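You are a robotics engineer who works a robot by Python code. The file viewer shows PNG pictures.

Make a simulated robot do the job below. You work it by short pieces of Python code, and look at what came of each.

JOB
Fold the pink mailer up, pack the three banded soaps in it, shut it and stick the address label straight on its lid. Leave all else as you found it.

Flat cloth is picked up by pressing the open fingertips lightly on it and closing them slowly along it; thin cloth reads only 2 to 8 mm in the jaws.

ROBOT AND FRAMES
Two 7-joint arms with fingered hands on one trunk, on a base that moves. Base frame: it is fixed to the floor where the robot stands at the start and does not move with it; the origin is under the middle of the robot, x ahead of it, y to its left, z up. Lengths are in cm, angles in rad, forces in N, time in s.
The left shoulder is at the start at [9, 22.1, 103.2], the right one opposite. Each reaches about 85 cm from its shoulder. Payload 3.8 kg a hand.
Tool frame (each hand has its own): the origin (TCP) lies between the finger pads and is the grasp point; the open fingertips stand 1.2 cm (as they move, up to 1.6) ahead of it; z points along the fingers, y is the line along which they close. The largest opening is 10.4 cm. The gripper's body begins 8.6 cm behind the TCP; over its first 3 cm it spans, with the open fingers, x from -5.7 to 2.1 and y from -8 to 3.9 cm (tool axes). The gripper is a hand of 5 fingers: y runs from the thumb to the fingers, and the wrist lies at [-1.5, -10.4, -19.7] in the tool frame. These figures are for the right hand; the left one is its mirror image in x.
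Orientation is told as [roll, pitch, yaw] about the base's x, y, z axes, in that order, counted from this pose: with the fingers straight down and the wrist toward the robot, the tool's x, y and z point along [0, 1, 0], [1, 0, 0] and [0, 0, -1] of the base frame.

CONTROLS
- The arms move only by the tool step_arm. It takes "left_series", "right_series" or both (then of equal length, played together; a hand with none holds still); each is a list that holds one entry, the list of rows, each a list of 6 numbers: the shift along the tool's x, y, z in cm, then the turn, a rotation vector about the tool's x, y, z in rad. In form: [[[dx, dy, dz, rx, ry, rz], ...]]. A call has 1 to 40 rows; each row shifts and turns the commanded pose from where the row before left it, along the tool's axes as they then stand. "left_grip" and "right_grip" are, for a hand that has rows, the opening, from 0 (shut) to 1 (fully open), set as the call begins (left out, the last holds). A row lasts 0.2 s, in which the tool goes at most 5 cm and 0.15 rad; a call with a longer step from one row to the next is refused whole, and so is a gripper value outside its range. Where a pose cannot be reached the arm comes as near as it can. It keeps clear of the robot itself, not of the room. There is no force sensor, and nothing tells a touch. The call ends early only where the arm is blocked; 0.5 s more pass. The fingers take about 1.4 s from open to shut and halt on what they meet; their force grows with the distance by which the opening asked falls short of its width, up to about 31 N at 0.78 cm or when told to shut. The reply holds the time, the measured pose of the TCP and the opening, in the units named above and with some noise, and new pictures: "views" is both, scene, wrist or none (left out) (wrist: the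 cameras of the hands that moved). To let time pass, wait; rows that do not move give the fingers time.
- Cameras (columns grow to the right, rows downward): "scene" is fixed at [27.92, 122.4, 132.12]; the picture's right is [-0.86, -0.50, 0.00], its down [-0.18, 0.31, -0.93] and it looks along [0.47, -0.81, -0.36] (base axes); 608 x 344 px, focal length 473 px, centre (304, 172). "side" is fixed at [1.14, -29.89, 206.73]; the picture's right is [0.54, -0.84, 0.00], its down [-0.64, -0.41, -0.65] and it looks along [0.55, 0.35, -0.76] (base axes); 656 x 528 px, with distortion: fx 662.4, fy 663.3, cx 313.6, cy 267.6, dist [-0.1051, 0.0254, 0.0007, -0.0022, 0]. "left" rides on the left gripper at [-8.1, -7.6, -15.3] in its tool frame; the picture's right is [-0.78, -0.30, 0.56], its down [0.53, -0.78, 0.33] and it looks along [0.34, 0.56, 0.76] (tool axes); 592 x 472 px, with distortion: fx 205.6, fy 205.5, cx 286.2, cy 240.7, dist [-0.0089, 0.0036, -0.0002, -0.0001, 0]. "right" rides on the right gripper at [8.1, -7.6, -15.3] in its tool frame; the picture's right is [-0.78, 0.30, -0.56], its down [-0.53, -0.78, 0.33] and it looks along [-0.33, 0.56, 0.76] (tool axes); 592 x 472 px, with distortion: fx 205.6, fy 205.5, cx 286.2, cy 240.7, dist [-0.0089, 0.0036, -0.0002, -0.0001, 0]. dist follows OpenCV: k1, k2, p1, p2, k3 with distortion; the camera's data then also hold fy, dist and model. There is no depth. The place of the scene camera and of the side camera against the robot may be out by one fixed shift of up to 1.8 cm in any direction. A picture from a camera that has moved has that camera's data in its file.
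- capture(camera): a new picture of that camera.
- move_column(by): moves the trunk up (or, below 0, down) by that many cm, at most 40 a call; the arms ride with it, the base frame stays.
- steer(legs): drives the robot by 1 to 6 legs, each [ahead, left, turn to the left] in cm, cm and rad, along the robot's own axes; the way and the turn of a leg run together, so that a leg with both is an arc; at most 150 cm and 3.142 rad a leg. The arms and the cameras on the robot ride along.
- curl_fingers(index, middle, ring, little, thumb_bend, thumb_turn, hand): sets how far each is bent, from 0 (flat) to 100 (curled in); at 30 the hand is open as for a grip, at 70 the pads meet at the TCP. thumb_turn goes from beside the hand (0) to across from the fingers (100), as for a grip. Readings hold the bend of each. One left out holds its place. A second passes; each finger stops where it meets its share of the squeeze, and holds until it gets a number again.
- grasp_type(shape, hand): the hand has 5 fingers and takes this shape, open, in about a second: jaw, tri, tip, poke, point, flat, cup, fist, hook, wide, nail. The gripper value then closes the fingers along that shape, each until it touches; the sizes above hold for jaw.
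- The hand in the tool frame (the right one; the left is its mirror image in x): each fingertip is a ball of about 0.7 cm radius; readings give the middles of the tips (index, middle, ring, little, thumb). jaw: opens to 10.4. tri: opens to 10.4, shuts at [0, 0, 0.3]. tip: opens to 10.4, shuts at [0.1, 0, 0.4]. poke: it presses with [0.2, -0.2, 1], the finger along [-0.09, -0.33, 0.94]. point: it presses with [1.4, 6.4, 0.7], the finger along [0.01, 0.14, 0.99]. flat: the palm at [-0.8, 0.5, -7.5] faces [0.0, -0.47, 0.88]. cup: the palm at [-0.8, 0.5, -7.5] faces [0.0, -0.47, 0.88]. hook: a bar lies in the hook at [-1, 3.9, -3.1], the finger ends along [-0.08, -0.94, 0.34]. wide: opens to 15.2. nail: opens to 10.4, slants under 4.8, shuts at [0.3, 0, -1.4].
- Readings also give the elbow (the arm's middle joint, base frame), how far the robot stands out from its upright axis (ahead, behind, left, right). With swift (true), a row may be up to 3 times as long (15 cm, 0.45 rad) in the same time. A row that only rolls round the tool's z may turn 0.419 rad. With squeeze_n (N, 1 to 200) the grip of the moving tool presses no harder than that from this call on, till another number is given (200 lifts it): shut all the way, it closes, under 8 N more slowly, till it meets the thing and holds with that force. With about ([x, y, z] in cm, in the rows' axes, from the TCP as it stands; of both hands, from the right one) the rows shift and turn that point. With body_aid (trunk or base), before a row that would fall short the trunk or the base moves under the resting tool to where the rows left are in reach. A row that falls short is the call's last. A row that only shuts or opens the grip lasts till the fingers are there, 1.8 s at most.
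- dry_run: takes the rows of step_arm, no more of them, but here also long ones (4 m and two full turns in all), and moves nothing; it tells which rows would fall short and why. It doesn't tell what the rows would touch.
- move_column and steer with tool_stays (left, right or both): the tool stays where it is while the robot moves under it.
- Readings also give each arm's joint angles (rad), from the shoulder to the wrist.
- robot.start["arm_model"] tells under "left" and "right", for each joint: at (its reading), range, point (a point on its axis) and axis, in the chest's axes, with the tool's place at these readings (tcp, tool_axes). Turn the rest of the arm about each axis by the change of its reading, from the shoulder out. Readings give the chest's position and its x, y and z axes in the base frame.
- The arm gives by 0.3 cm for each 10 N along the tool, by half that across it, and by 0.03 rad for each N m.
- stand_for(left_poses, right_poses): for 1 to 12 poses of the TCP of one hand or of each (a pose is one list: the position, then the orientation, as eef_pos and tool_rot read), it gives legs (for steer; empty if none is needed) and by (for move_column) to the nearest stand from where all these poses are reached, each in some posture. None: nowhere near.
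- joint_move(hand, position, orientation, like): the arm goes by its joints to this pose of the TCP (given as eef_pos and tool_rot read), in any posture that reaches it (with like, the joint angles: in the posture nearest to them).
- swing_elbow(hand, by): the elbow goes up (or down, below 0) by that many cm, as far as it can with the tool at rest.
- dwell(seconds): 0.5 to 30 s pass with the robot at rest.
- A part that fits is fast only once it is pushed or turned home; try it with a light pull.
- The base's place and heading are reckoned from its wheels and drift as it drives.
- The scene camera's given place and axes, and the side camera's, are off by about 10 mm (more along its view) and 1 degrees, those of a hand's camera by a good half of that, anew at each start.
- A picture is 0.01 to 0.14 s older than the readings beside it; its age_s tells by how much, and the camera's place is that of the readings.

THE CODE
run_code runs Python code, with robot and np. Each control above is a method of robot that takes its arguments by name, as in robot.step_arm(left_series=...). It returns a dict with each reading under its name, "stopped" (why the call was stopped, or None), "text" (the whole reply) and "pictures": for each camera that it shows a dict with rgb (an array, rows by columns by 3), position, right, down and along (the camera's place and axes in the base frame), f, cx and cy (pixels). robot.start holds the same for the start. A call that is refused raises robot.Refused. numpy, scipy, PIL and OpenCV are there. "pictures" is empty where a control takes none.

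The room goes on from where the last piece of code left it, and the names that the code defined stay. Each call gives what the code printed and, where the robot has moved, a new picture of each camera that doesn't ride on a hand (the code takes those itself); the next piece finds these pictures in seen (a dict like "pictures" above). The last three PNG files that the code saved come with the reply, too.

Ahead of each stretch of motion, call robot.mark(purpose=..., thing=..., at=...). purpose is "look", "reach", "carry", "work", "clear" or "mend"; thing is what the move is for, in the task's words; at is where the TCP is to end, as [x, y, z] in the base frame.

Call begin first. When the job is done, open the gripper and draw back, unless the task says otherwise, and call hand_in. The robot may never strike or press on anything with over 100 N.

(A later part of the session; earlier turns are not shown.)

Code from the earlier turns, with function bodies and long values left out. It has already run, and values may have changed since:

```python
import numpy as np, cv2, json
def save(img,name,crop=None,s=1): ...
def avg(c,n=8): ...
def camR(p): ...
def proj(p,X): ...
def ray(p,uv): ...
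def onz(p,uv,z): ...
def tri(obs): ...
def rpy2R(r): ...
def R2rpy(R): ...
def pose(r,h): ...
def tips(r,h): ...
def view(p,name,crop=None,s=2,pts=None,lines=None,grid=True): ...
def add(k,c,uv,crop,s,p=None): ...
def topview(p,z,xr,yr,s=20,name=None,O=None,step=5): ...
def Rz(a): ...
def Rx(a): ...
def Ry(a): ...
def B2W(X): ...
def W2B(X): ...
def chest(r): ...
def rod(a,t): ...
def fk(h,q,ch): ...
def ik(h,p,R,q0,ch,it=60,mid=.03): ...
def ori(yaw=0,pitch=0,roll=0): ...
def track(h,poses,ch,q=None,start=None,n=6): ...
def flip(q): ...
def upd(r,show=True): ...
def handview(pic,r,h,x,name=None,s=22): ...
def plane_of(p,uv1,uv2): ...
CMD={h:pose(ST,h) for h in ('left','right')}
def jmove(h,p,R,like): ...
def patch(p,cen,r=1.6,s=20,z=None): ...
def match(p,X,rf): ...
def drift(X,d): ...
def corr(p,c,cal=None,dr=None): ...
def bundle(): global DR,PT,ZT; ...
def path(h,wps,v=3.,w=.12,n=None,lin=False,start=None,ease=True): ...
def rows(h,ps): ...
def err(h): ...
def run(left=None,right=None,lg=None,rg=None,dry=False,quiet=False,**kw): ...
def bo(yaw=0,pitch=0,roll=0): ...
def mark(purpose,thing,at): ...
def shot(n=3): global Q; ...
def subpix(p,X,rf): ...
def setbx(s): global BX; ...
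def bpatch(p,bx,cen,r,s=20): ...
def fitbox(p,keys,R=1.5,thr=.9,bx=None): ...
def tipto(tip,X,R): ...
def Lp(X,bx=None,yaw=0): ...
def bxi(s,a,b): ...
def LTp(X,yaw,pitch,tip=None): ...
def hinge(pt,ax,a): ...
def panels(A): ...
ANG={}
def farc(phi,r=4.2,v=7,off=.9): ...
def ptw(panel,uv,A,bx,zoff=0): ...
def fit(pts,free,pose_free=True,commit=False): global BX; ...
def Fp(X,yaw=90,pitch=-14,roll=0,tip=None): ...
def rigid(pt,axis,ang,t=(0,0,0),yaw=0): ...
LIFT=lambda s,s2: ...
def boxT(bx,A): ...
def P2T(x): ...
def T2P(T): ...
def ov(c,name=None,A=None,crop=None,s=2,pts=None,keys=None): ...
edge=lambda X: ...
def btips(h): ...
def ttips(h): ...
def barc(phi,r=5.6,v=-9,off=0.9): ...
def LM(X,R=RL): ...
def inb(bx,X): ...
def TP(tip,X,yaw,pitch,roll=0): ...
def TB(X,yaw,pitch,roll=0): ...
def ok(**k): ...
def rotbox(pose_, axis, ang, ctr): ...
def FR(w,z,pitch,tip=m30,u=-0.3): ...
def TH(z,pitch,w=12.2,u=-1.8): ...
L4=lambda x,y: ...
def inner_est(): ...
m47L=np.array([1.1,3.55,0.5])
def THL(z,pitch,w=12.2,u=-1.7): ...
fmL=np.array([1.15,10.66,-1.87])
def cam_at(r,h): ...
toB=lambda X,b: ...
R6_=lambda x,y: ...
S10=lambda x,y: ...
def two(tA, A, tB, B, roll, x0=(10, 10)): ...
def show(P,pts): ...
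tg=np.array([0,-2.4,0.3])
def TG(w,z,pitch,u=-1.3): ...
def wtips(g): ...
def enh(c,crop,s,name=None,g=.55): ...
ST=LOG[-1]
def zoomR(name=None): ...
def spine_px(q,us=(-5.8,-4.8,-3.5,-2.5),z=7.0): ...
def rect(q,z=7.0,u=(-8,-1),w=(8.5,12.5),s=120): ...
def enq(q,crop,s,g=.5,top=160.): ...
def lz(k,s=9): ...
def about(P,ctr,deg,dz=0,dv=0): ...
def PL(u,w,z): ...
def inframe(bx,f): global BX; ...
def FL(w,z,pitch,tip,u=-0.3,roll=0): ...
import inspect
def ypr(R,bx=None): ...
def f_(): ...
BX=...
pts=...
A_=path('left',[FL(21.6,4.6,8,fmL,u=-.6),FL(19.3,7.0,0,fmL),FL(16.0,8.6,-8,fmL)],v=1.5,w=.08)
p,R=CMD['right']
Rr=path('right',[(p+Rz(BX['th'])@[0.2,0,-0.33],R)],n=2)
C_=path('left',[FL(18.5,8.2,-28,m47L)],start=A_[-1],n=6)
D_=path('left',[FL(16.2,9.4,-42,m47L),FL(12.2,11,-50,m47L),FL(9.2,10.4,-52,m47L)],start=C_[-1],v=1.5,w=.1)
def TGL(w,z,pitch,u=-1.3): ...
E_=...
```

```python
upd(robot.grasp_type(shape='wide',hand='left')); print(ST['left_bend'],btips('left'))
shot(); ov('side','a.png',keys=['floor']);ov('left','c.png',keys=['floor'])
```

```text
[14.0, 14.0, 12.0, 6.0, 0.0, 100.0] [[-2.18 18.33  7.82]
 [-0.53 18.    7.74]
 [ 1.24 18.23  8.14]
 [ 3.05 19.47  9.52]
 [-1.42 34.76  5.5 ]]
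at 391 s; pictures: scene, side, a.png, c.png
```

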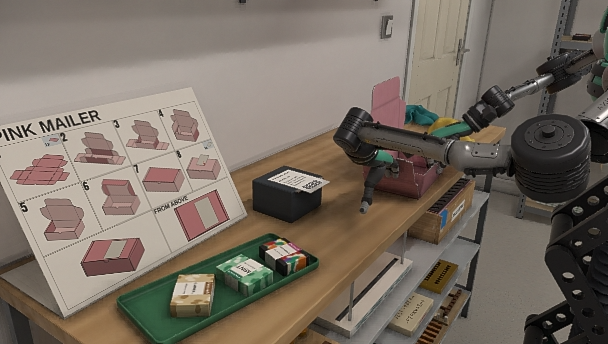

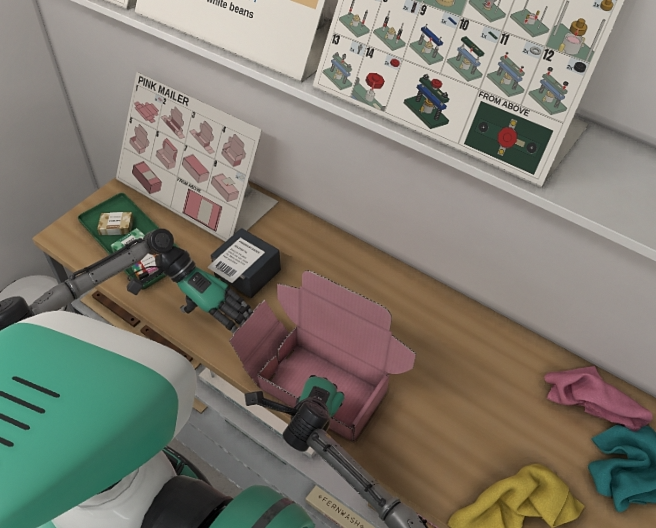

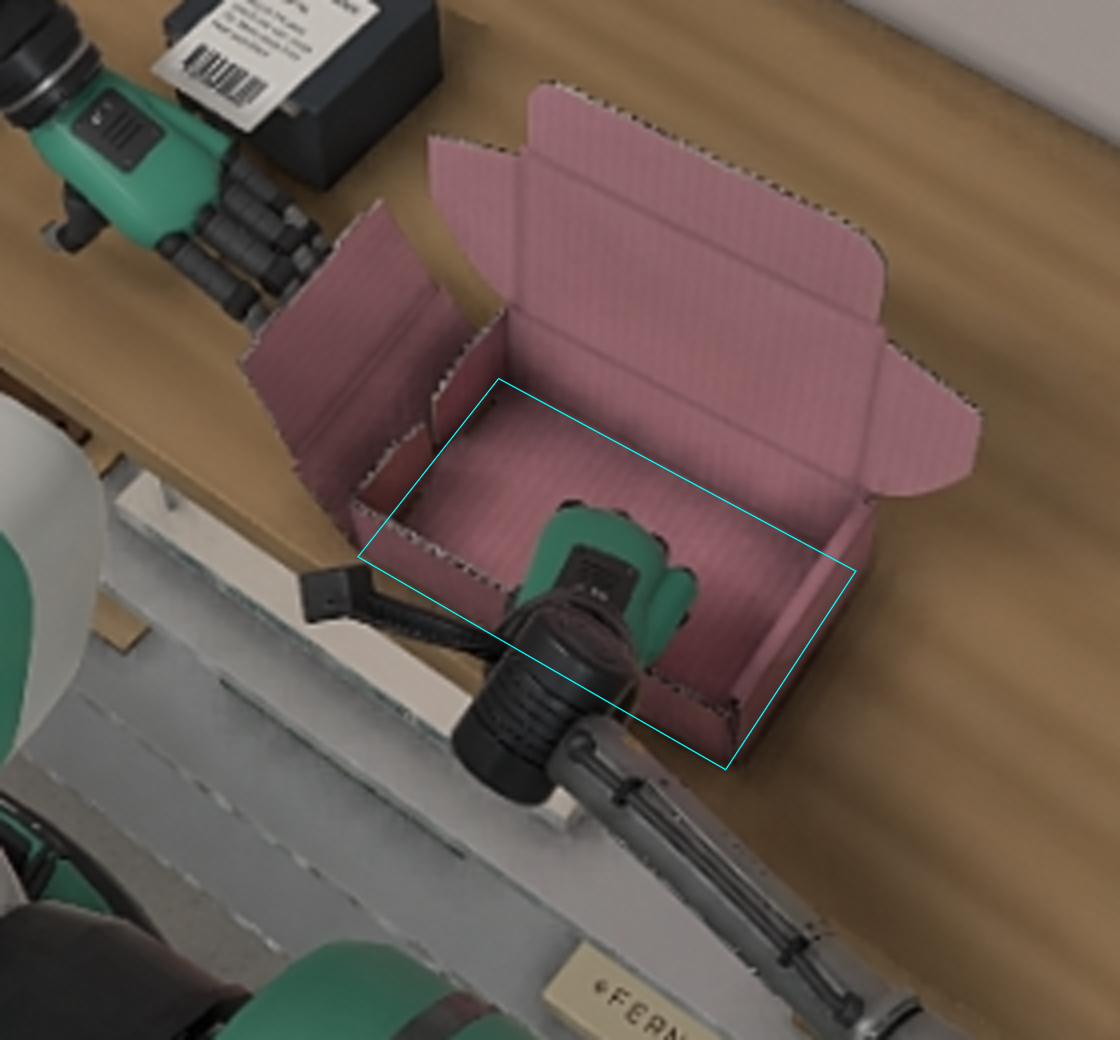

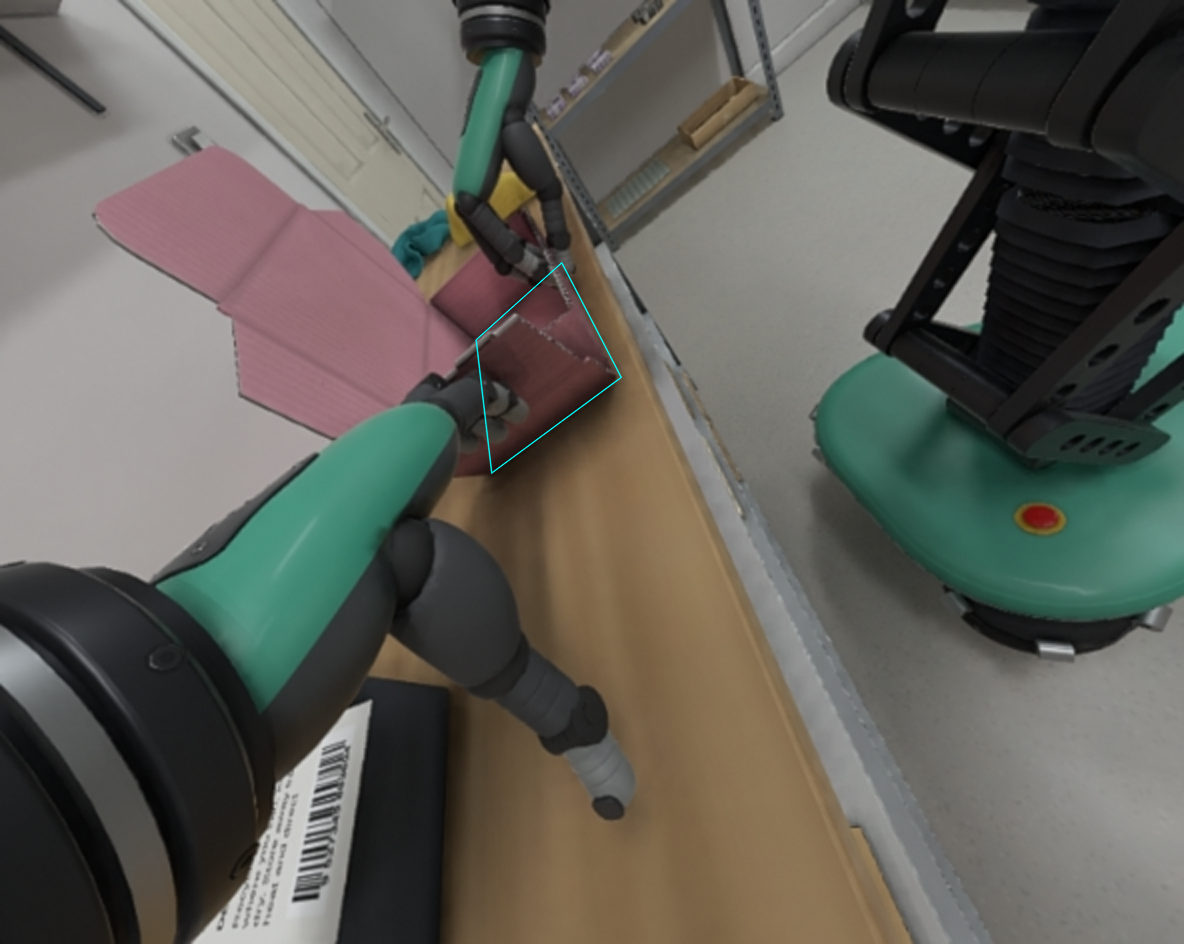

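```python
C_=path('left',[FL(17.4,8.5,-32,m47L)],n=7)
mark('work','left side wall of the mailer',C_[-1][0]); run(left=C_,lg=0.355); print(btips('left'),ttips('left'))
shot(); ov('side','a.png',keys=['floor']);ov('left','c.png',keys=['floor'])
```

```text
left t 392.5 box [-1.46 20.81  7.03] err [-0.06  0.13 -0.01] [-0.09 -0.24  0.12] gap 5.73 bend [49.0, 50.0, 49.0, 43.0, 46.0, 99.0]
["left joints allow a turn about the tool's z of: [1.745, -1.047]"]
[[-2.02 17.72  8.51]
 [-0.31 17.73  8.53]
 [ 1.23 17.76  8.8 ]
 [ 2.77 17.76 10.66]
 [-1.54 23.84  4.75]] [[-0.56  3.4   0.38]
 [ 1.15  3.4   0.37]
 [ 2.69  3.52  0.13]
 [ 4.24  4.51 -1.44]
 [-0.08 -3.78  0.32]]
at 392 s; pictures: scene, side, a.png, c.png
```

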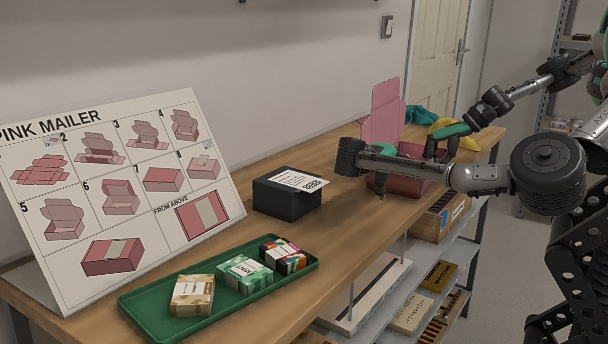

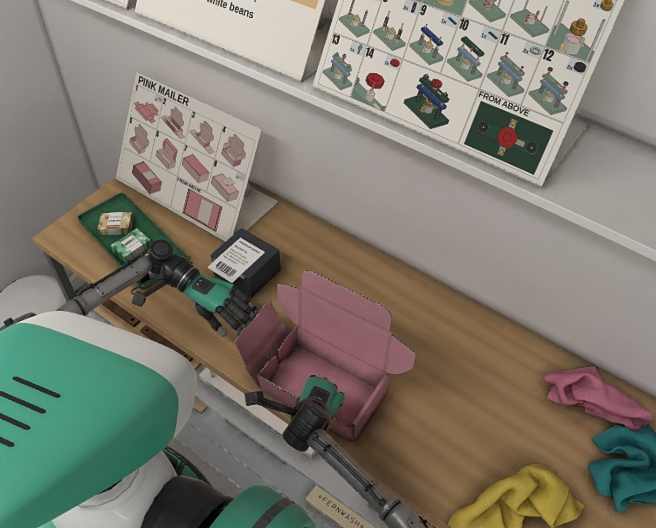

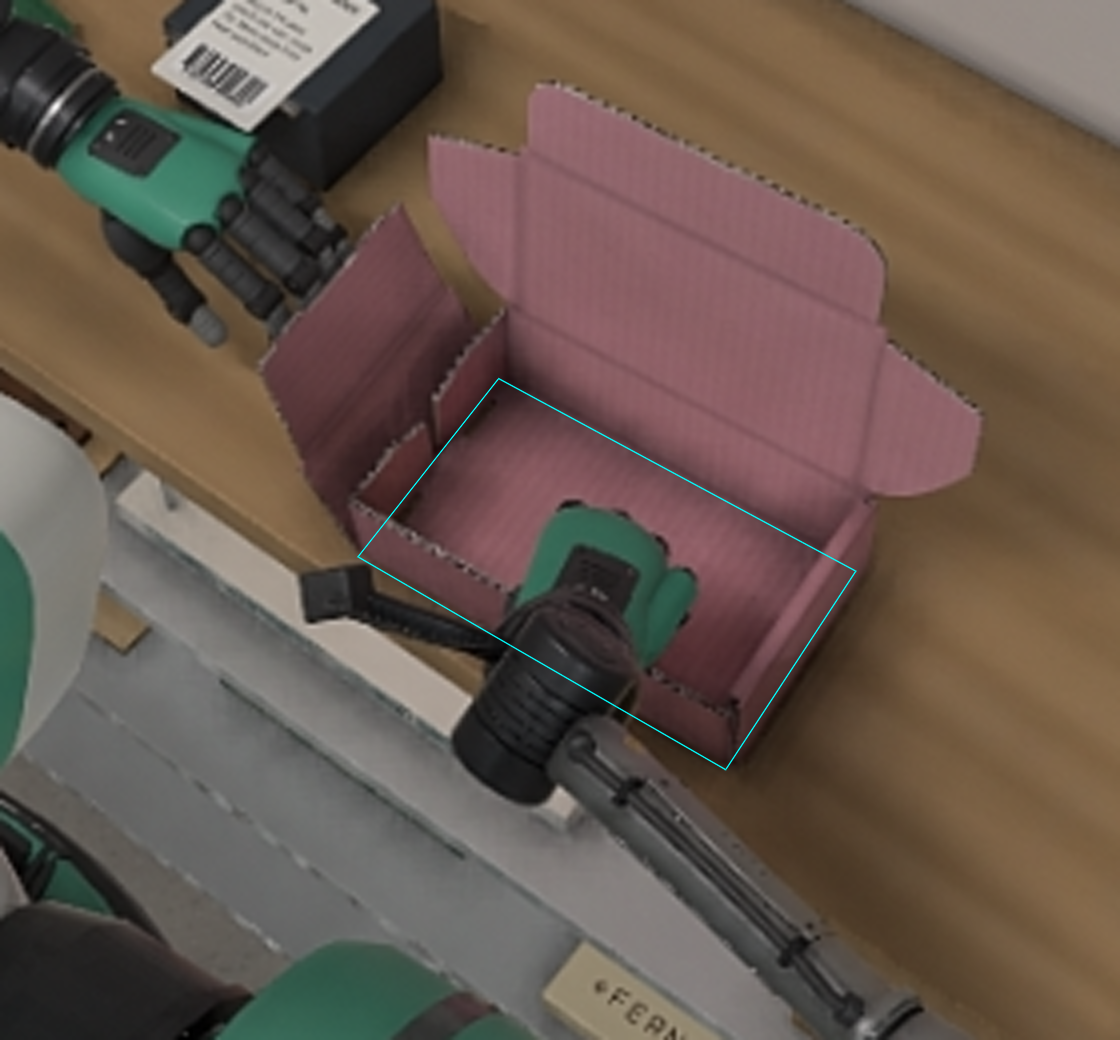

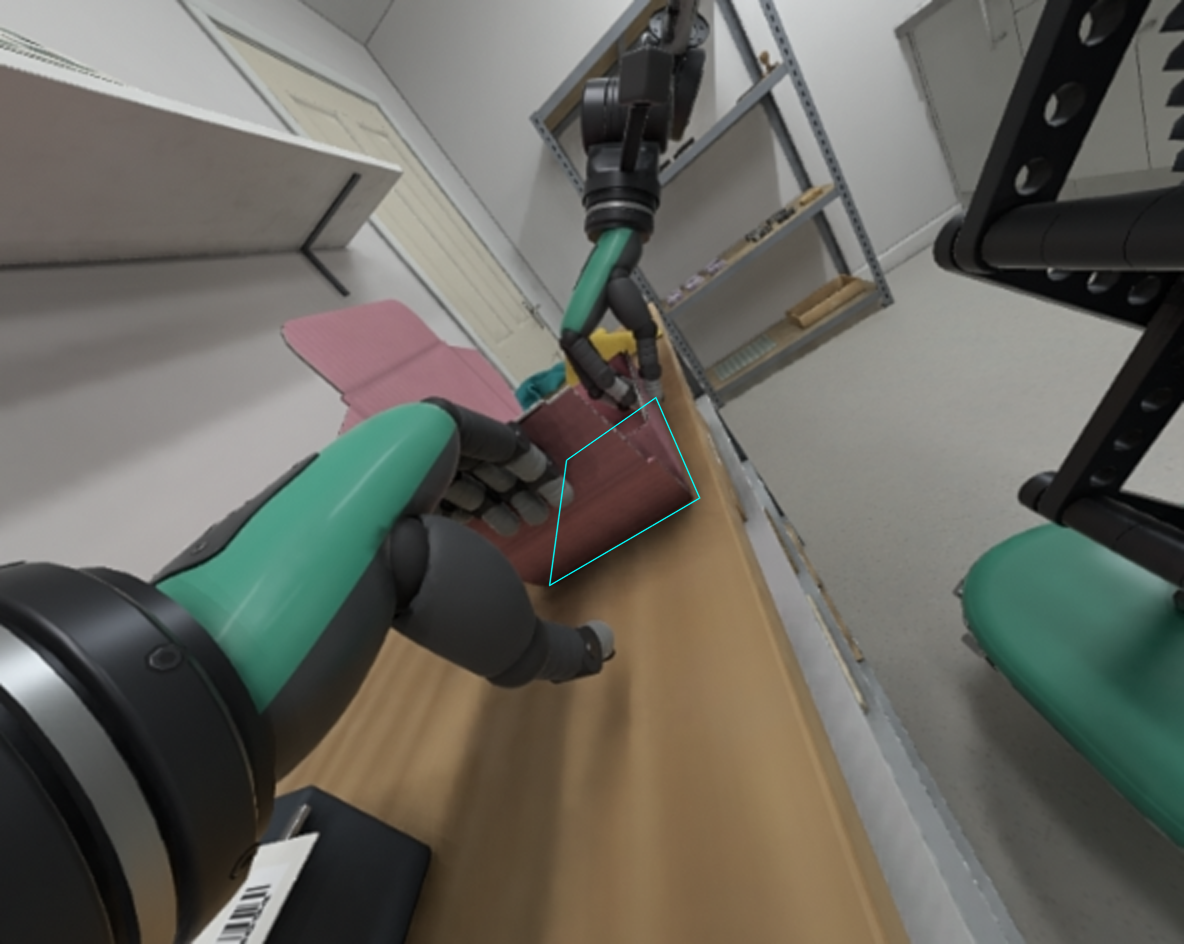

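```python
D_=path('left',[FL(15.4,9.7,-43,m47L),FL(12.2,11,-50,m47L),FL(9.2,10.4,-52,m47L)],v=1.3,w=.1)
print(ST['left_elbow'] if 'left_elbow' in ST else [k for k in ST])
if ok(left=D_):
    mark('work','left side wall of the mailer',D_[-1][0]); run(left=D_); print(btips('left'),ST.get('left_elbow'))
    ANG.update(oL=88,iL=55,b=85.5)
    shot(); ov('side','a.png');ov('right','b.png');ov('left','c.png')
```

```text
[27.22, 51.24, 109.15]
every row is in reach
left fingertips at the last pose, as now bent (base frame): [[57.1, 16.7, 96.3], [58.8, 16.7, 96.3], [60.4, 16.9, 96.5], [62.0, 17.5, 98.3], [57.8, 21.3, 90.7]]
left t 394.8 box [-1.49 11.84  7.99] err [-0.09  0.06  0.08] [-0.14 -0.21  0.12] gap 5.39 bend [49.0, 50.0, 49.0, 49.0, 49.0, 100.0]
["left joints allow a turn about the tool's z of: [1.571, -1.222]"]
[[-2.2   9.39 10.4 ]
 [-0.45  9.56 10.42]
 [ 1.19  9.58 10.7 ]
 [ 2.83 10.42 11.69]
 [-1.5  13.76  5.01]] [27.7, 45.93, 105.16]
at 395 s; pictures: scene, side, a.png, b.png, c.png
```

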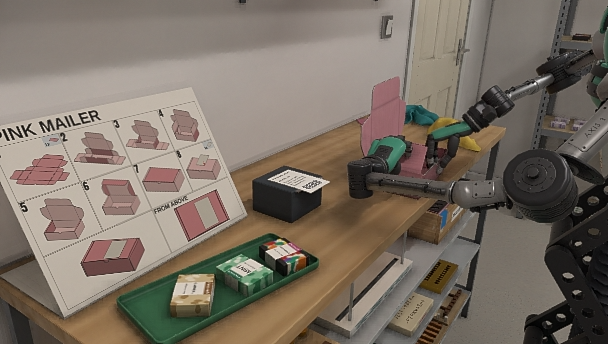

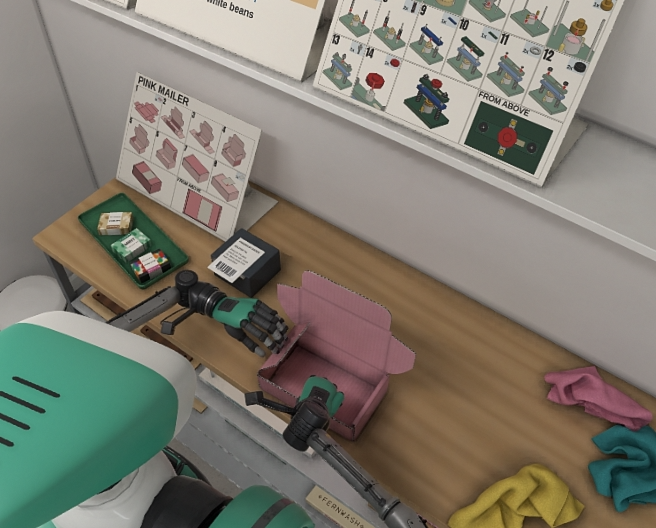

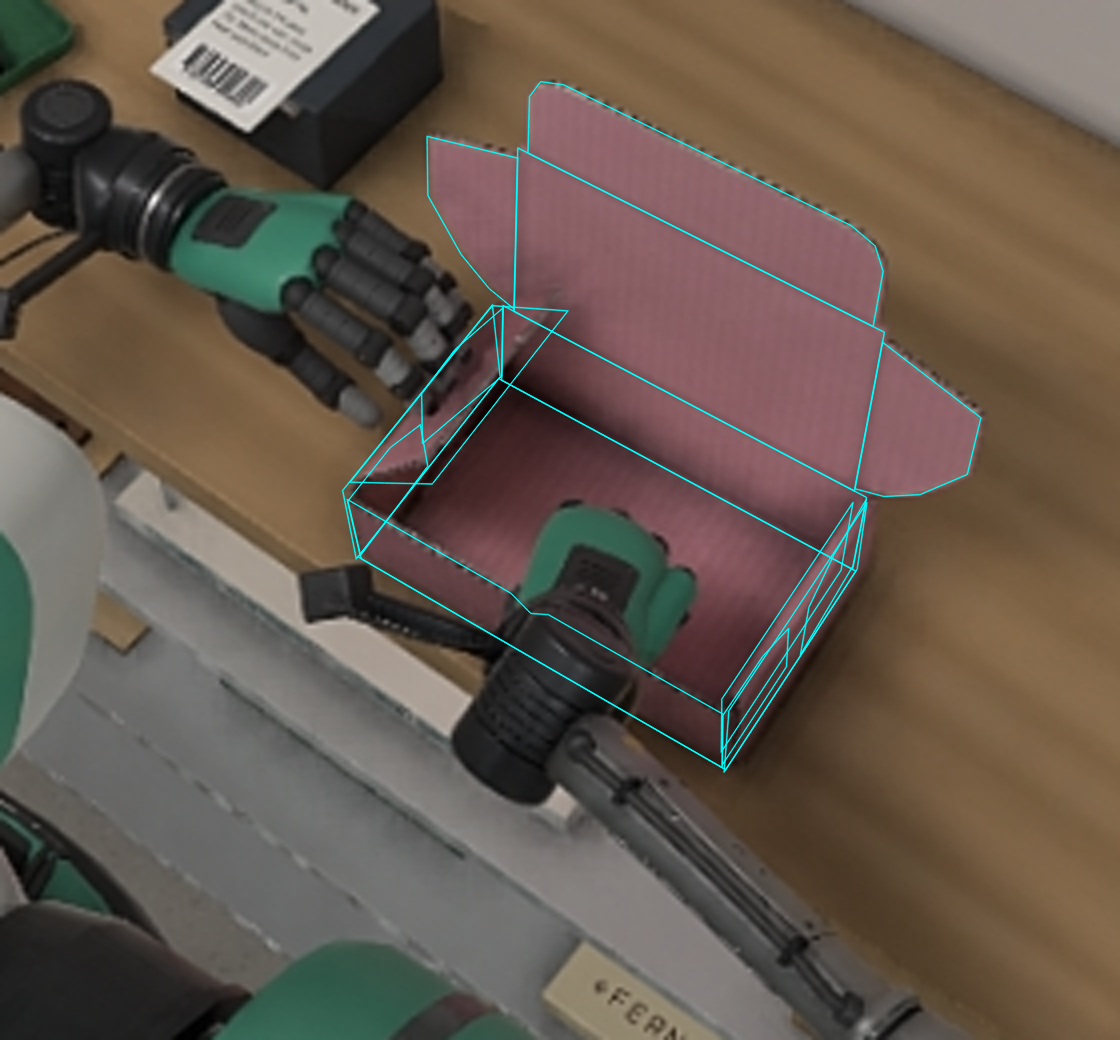

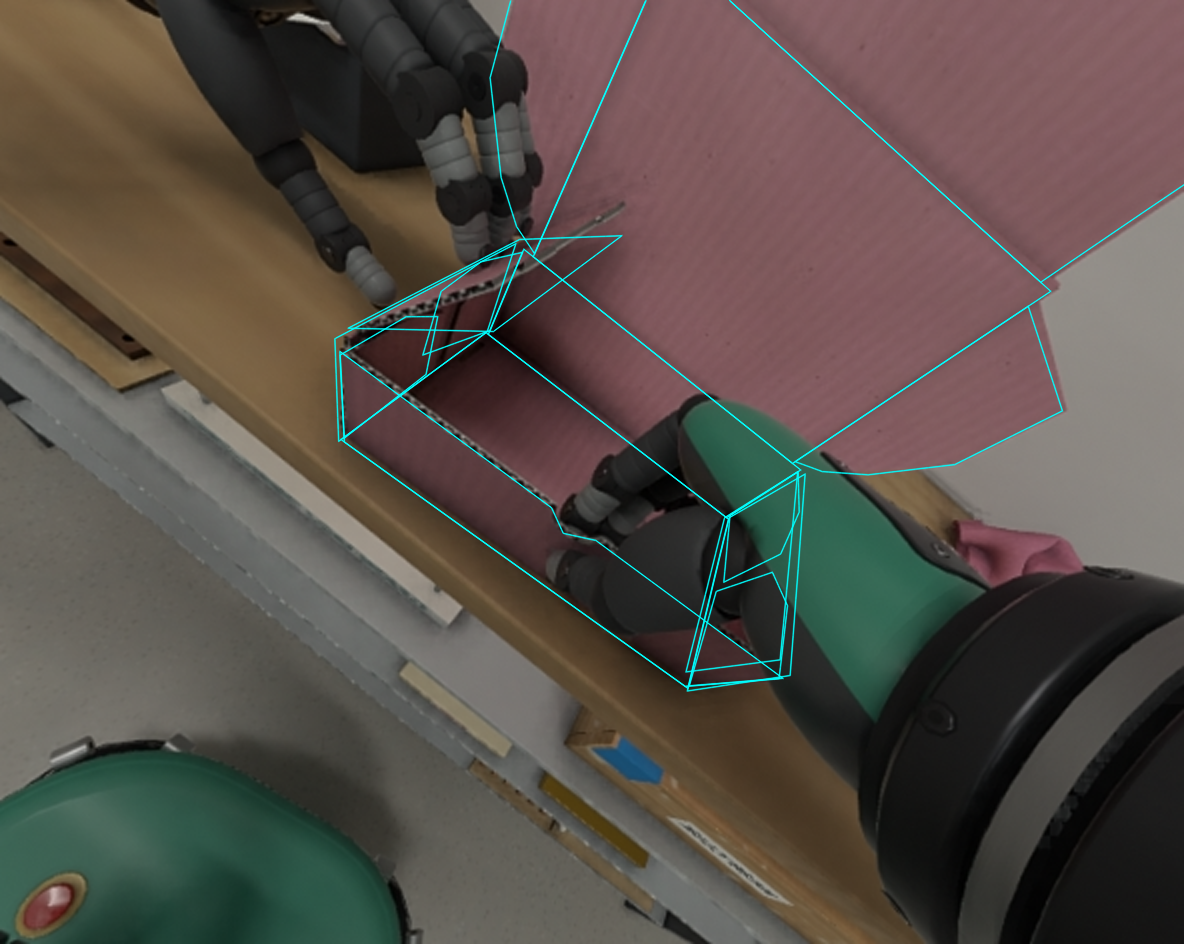

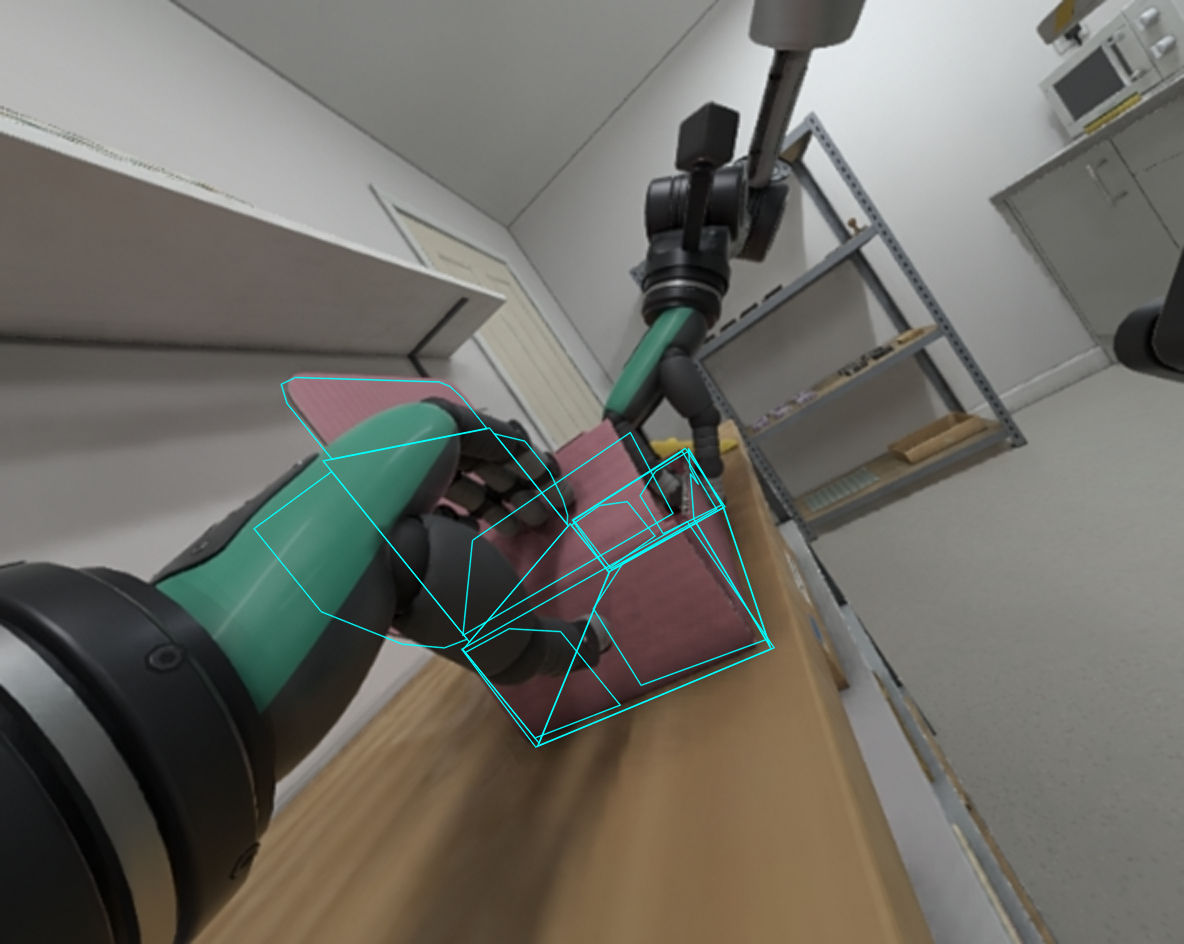

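```python
print({k:np.round(v,2).tolist() for k,v in panels({}).items() if k in('ebL','efL','iL','oL')})
enh('right',(150,85,330,235),6,'a.png'); enh('left',(240,190,420,390),5,'b.png'); enh('side',(240,300,400,450),7,'c.png')
```

```text
{'efL': [[-6.95, 11.0, 0.15], [-6.95, 17.2, 0.15], [-11.37, 17.2, 0.15], [-12.75, 14.7, 0.15], [-12.9, 11.0, 0.15], [-6.95, 11.0, 0.15]], 'ebL': [[6.95, 11.0, 0.15], [6.95, 17.2, 0.15], [11.37, 17.2, 0.15], [12.75, 14.7, 0.15], [12.9, 11.0, 0.15], [6.95, 11.0, 0.15]], 'oL': [[-6.75, 11.2, 0.15], [-6.75, 17.85, 0.15], [6.75, 17.85, 0.15], [6.75, 11.2, 0.15], [-6.75, 11.2, 0.15]], 'iL': [[-6.4, 18.45, 0.15], [-6.05, 24.75, 0.15], [6.05, 24.75, 0.15], [6.4, 18.45, 0.15], [-6.4, 18.45, 0.15]]}
at 395 s; pictures: a.png, b.png, c.png
```

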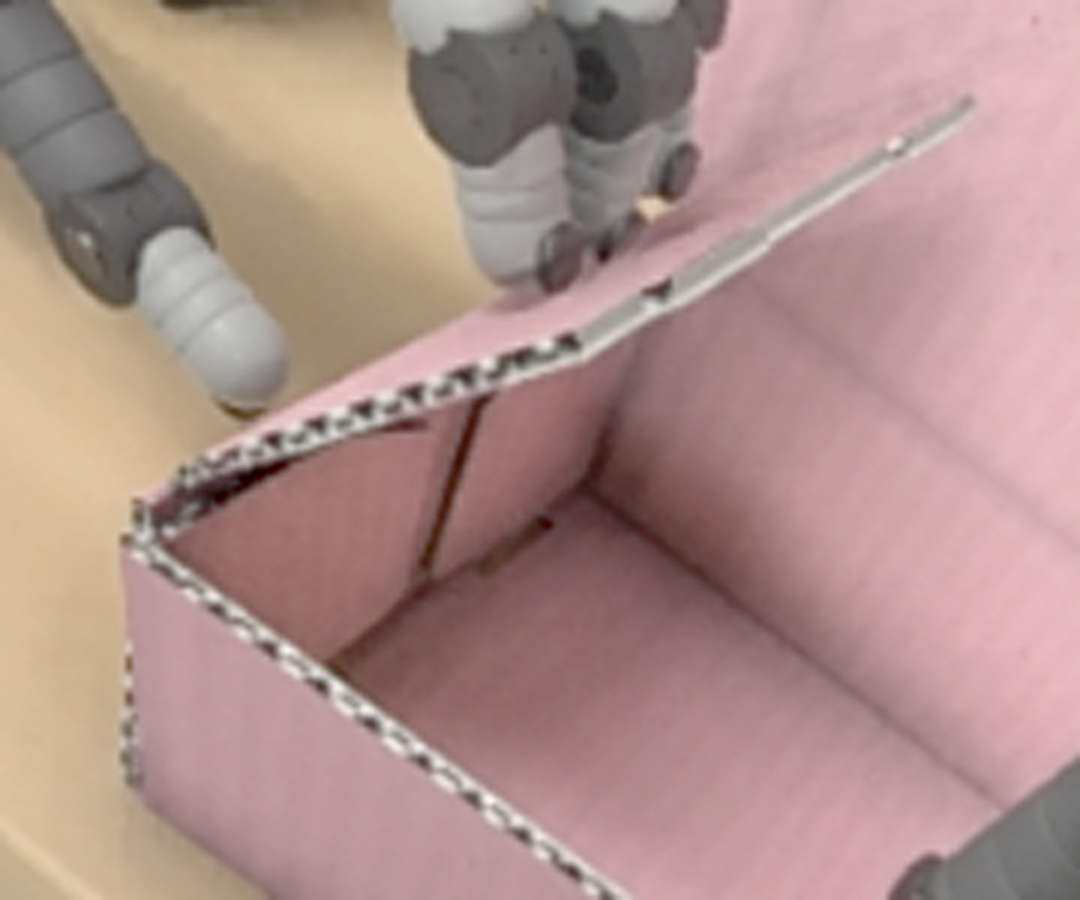

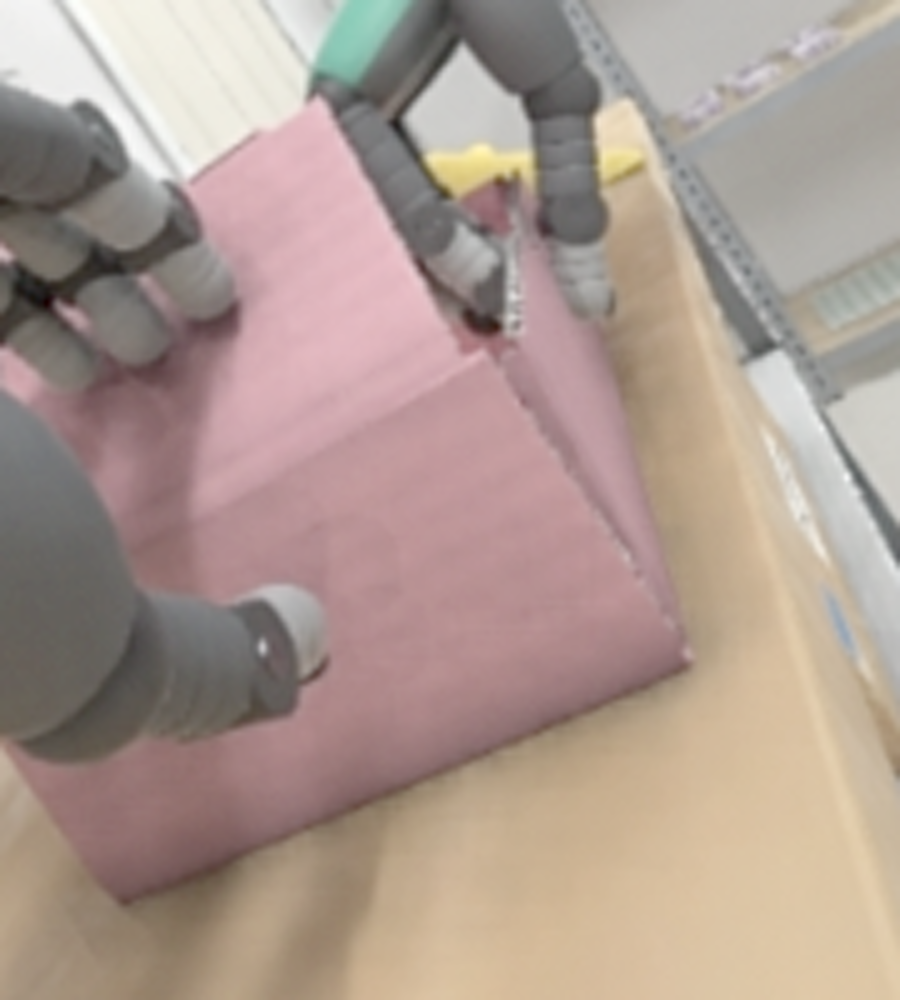

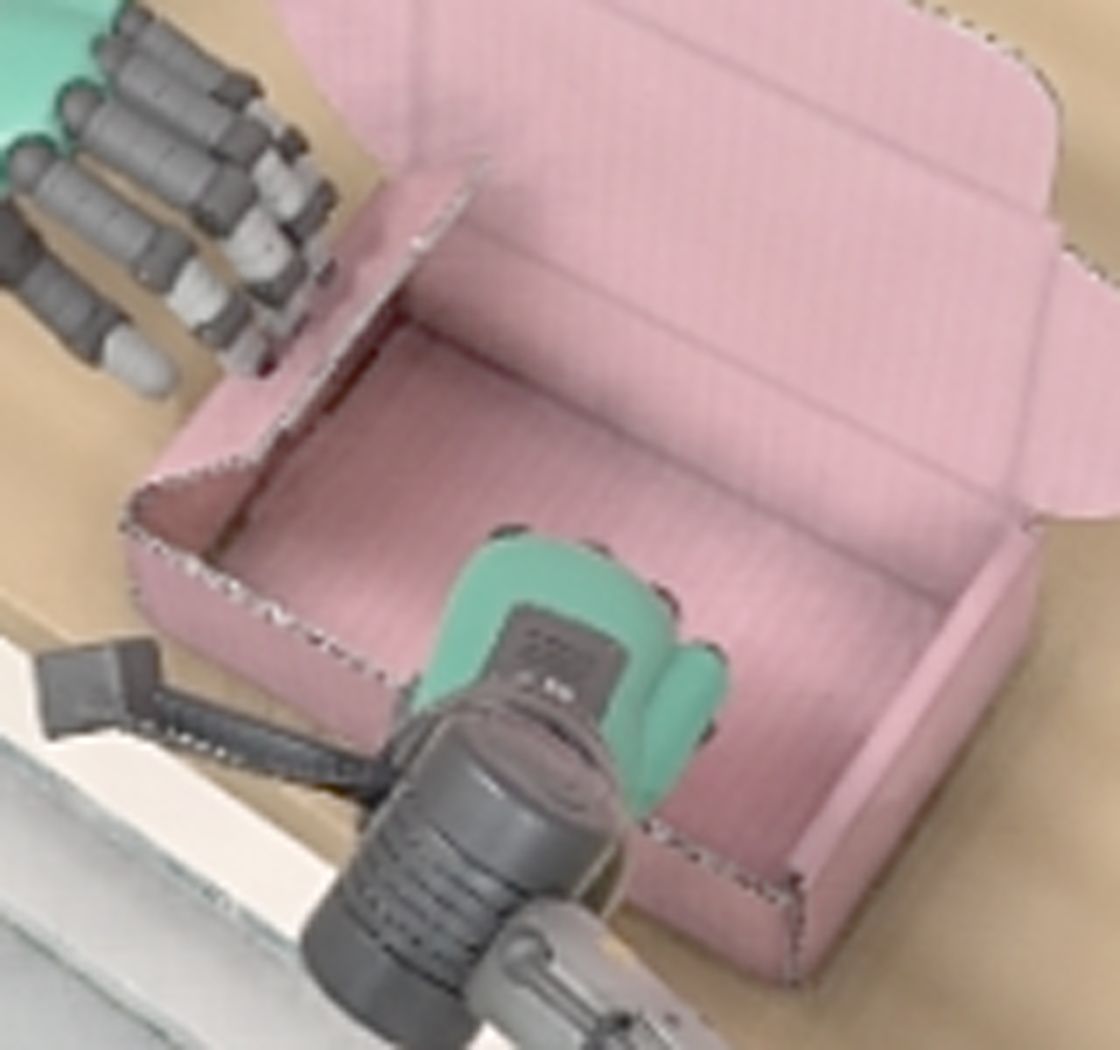

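```python
pts=[('right','oL',(-6.75,17.85),(346.7,338.3)),('right','f',(-13.1,11),(345,350.7)),('right','oL',(-6.75,11.2),(343.3,431.7)),('right','iL',(-6.05,24.75),(494,286)),('right','iL',(6.05,24.75),(624,204)),('right','floor',(6.45,10.85),(495,332.3)),
('left','oL',(-6.75,11.2),(756,643)),('left','oL',(6.75,11.2),(528.8,741.2)),('left','oL',(-6.75,17.85),(672.8,520.8)),('left','iL',(-6.05,24.75),(607,419)),
('side','oL',(-6.75,17.85),(357,483)),('side','f',(-13.1,11),(352.6,496)),('side','iL',(-6.05,24.75),(425.7,462.9)),('side','iL',(6.05,24.75),(560,290)),('side','floor',(-6.75,-11.3),(734.3,762.9)),('side','f',(-13.1,-11),(731.4,717)),('side','dL',(23.4,15.8),(430,136)),('side','dR',(23.4,-15.8),(983,412)),('right','dR',(23.4,-15.8),(1066,410))]
fit(pts,['f','b','oL','iL','pitch','roll','dz'],commit=False)
fit(pts,['f','b','oL','iL'],commit=True)
print(btips('right'),btips('left'))
```

```text
[59.57  7.18 85.96] -0.06 {'f': np.float64(83.6), 'b': np.float64(86.8), 'oL': np.float64(88.2), 'iL': np.float64(44.0), 'pitch': np.float64(-0.0), 'roll': np.float64(0.4), 'dz': np.float64(0.2)} res mm [2.2 0.5 2.6 0.8 1.2 1.  2.5 1.5 1.2 1.7 3.2 1.1 1.5 1.8 1.1 2.4 0.9 1.7 0.3]
[59.63  7.17 85.96] -0.35 {'f': np.float64(83.8), 'b': np.float64(86.9), 'oL': np.float64(89.2), 'iL': np.float64(41.5)} res mm [2.3 0.9 3.3 0.2 0.4 1.7 3.3 3.9 1.8 2.1 2.  1.  2.2 2.1 1.4 2.5 0.2 2.1 1.6]
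[[-6.73 -0.04  3.75]
 [-6.66 -1.78  3.61]
 [-6.49 -3.49  3.56]
 [-6.31 -5.12  4.53]
 [-7.86 -0.87  3.75]] [[-2.72  9.56 10.4 ]
 [-0.97  9.72 10.42]
 [ 0.67  9.74 10.7 ]
 [ 2.32 10.58 11.69]
 [-2.01 13.92  5.01]]
at 395 s; pictures: none, as the robot has not moved
```

```python
p,R=CMD['right']; print(W2B(p),ypr(R))
X=W2B(p); y,pt,ro=ypr(R)
Rr=path('right',[TB(X+[0.1,0,-.2],y,0,ro),TB(X+[0.55,0,-.25],y,5,ro)],n=6)
E1=path('left',[TGL(12.25,5.2,-38,-1.5),TGL(12.15,5.0,-24,-1.2)],n=8)
if ok(left=E1,right=Rr):
    mark('work','left inner wall of the mailer',E1[-1][0]); run(left=E1,right=Rr,lg=0.22); print(btips('left'),btips('right'))
    ANG.update(oL=90,iL=100,f=89)
    shot(); ov('side','a.png');ov('right','b.png');ov('left','c.png')
```

```text
[-7.1  -0.98  3.57] [10.3 -5.  10. ]
every row is in reach
left fingertips at the last pose, as now bent (base frame): [[57.8, 14.0, 93.2], [59.6, 14.1, 93.3], [61.2, 14.0, 93.5], [62.8, 14.4, 94.8], [58.5, 20.4, 90.5]]
right fingertips at the last pose, as now bent (base frame): [[53.4, 7.1, 89.0], [53.5, 5.4, 88.8], [53.6, 3.7, 88.9], [54.0, 2.1, 89.9], [52.4, 6.3, 89.2]]
left t 396.9 box [-1.29  9.51  7.82] err [-0.1  -0.57  1.57] [-0.41 -0.26  0.11] gap 4.01 bend [57.0, 57.0, 57.0, 57.0, 55.0, 100.0]
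right t 396.9 box [-6.84 -0.96  3.97] err [-0.29  0.02  0.65] [ 0.25 -0.61 -0.28] gap 0.01 bend [71.0, 71.0, 72.0, 72.0, 70.0, 100.0]
["left joints allow a turn about the tool's z of: [1.92, -3.84]", "right joints allow a turn about the tool's z of: [2.094, -3.665]"]
[[-1.84  7.14  8.42]
 [-0.17  7.18  8.43]
 [ 1.45  7.32  8.78]
 [ 3.05  7.57 10.  ]
 [-1.68 10.6   7.5 ]] [[-6.46 -0.29  3.61]
 [-6.3  -1.93  3.48]
 [-6.29 -3.68  3.53]
 [-5.81 -5.25  4.42]
 [-7.6  -1.03  3.77]]
at 397 s; pictures: scene, side, a.png, b.png, c.png
```

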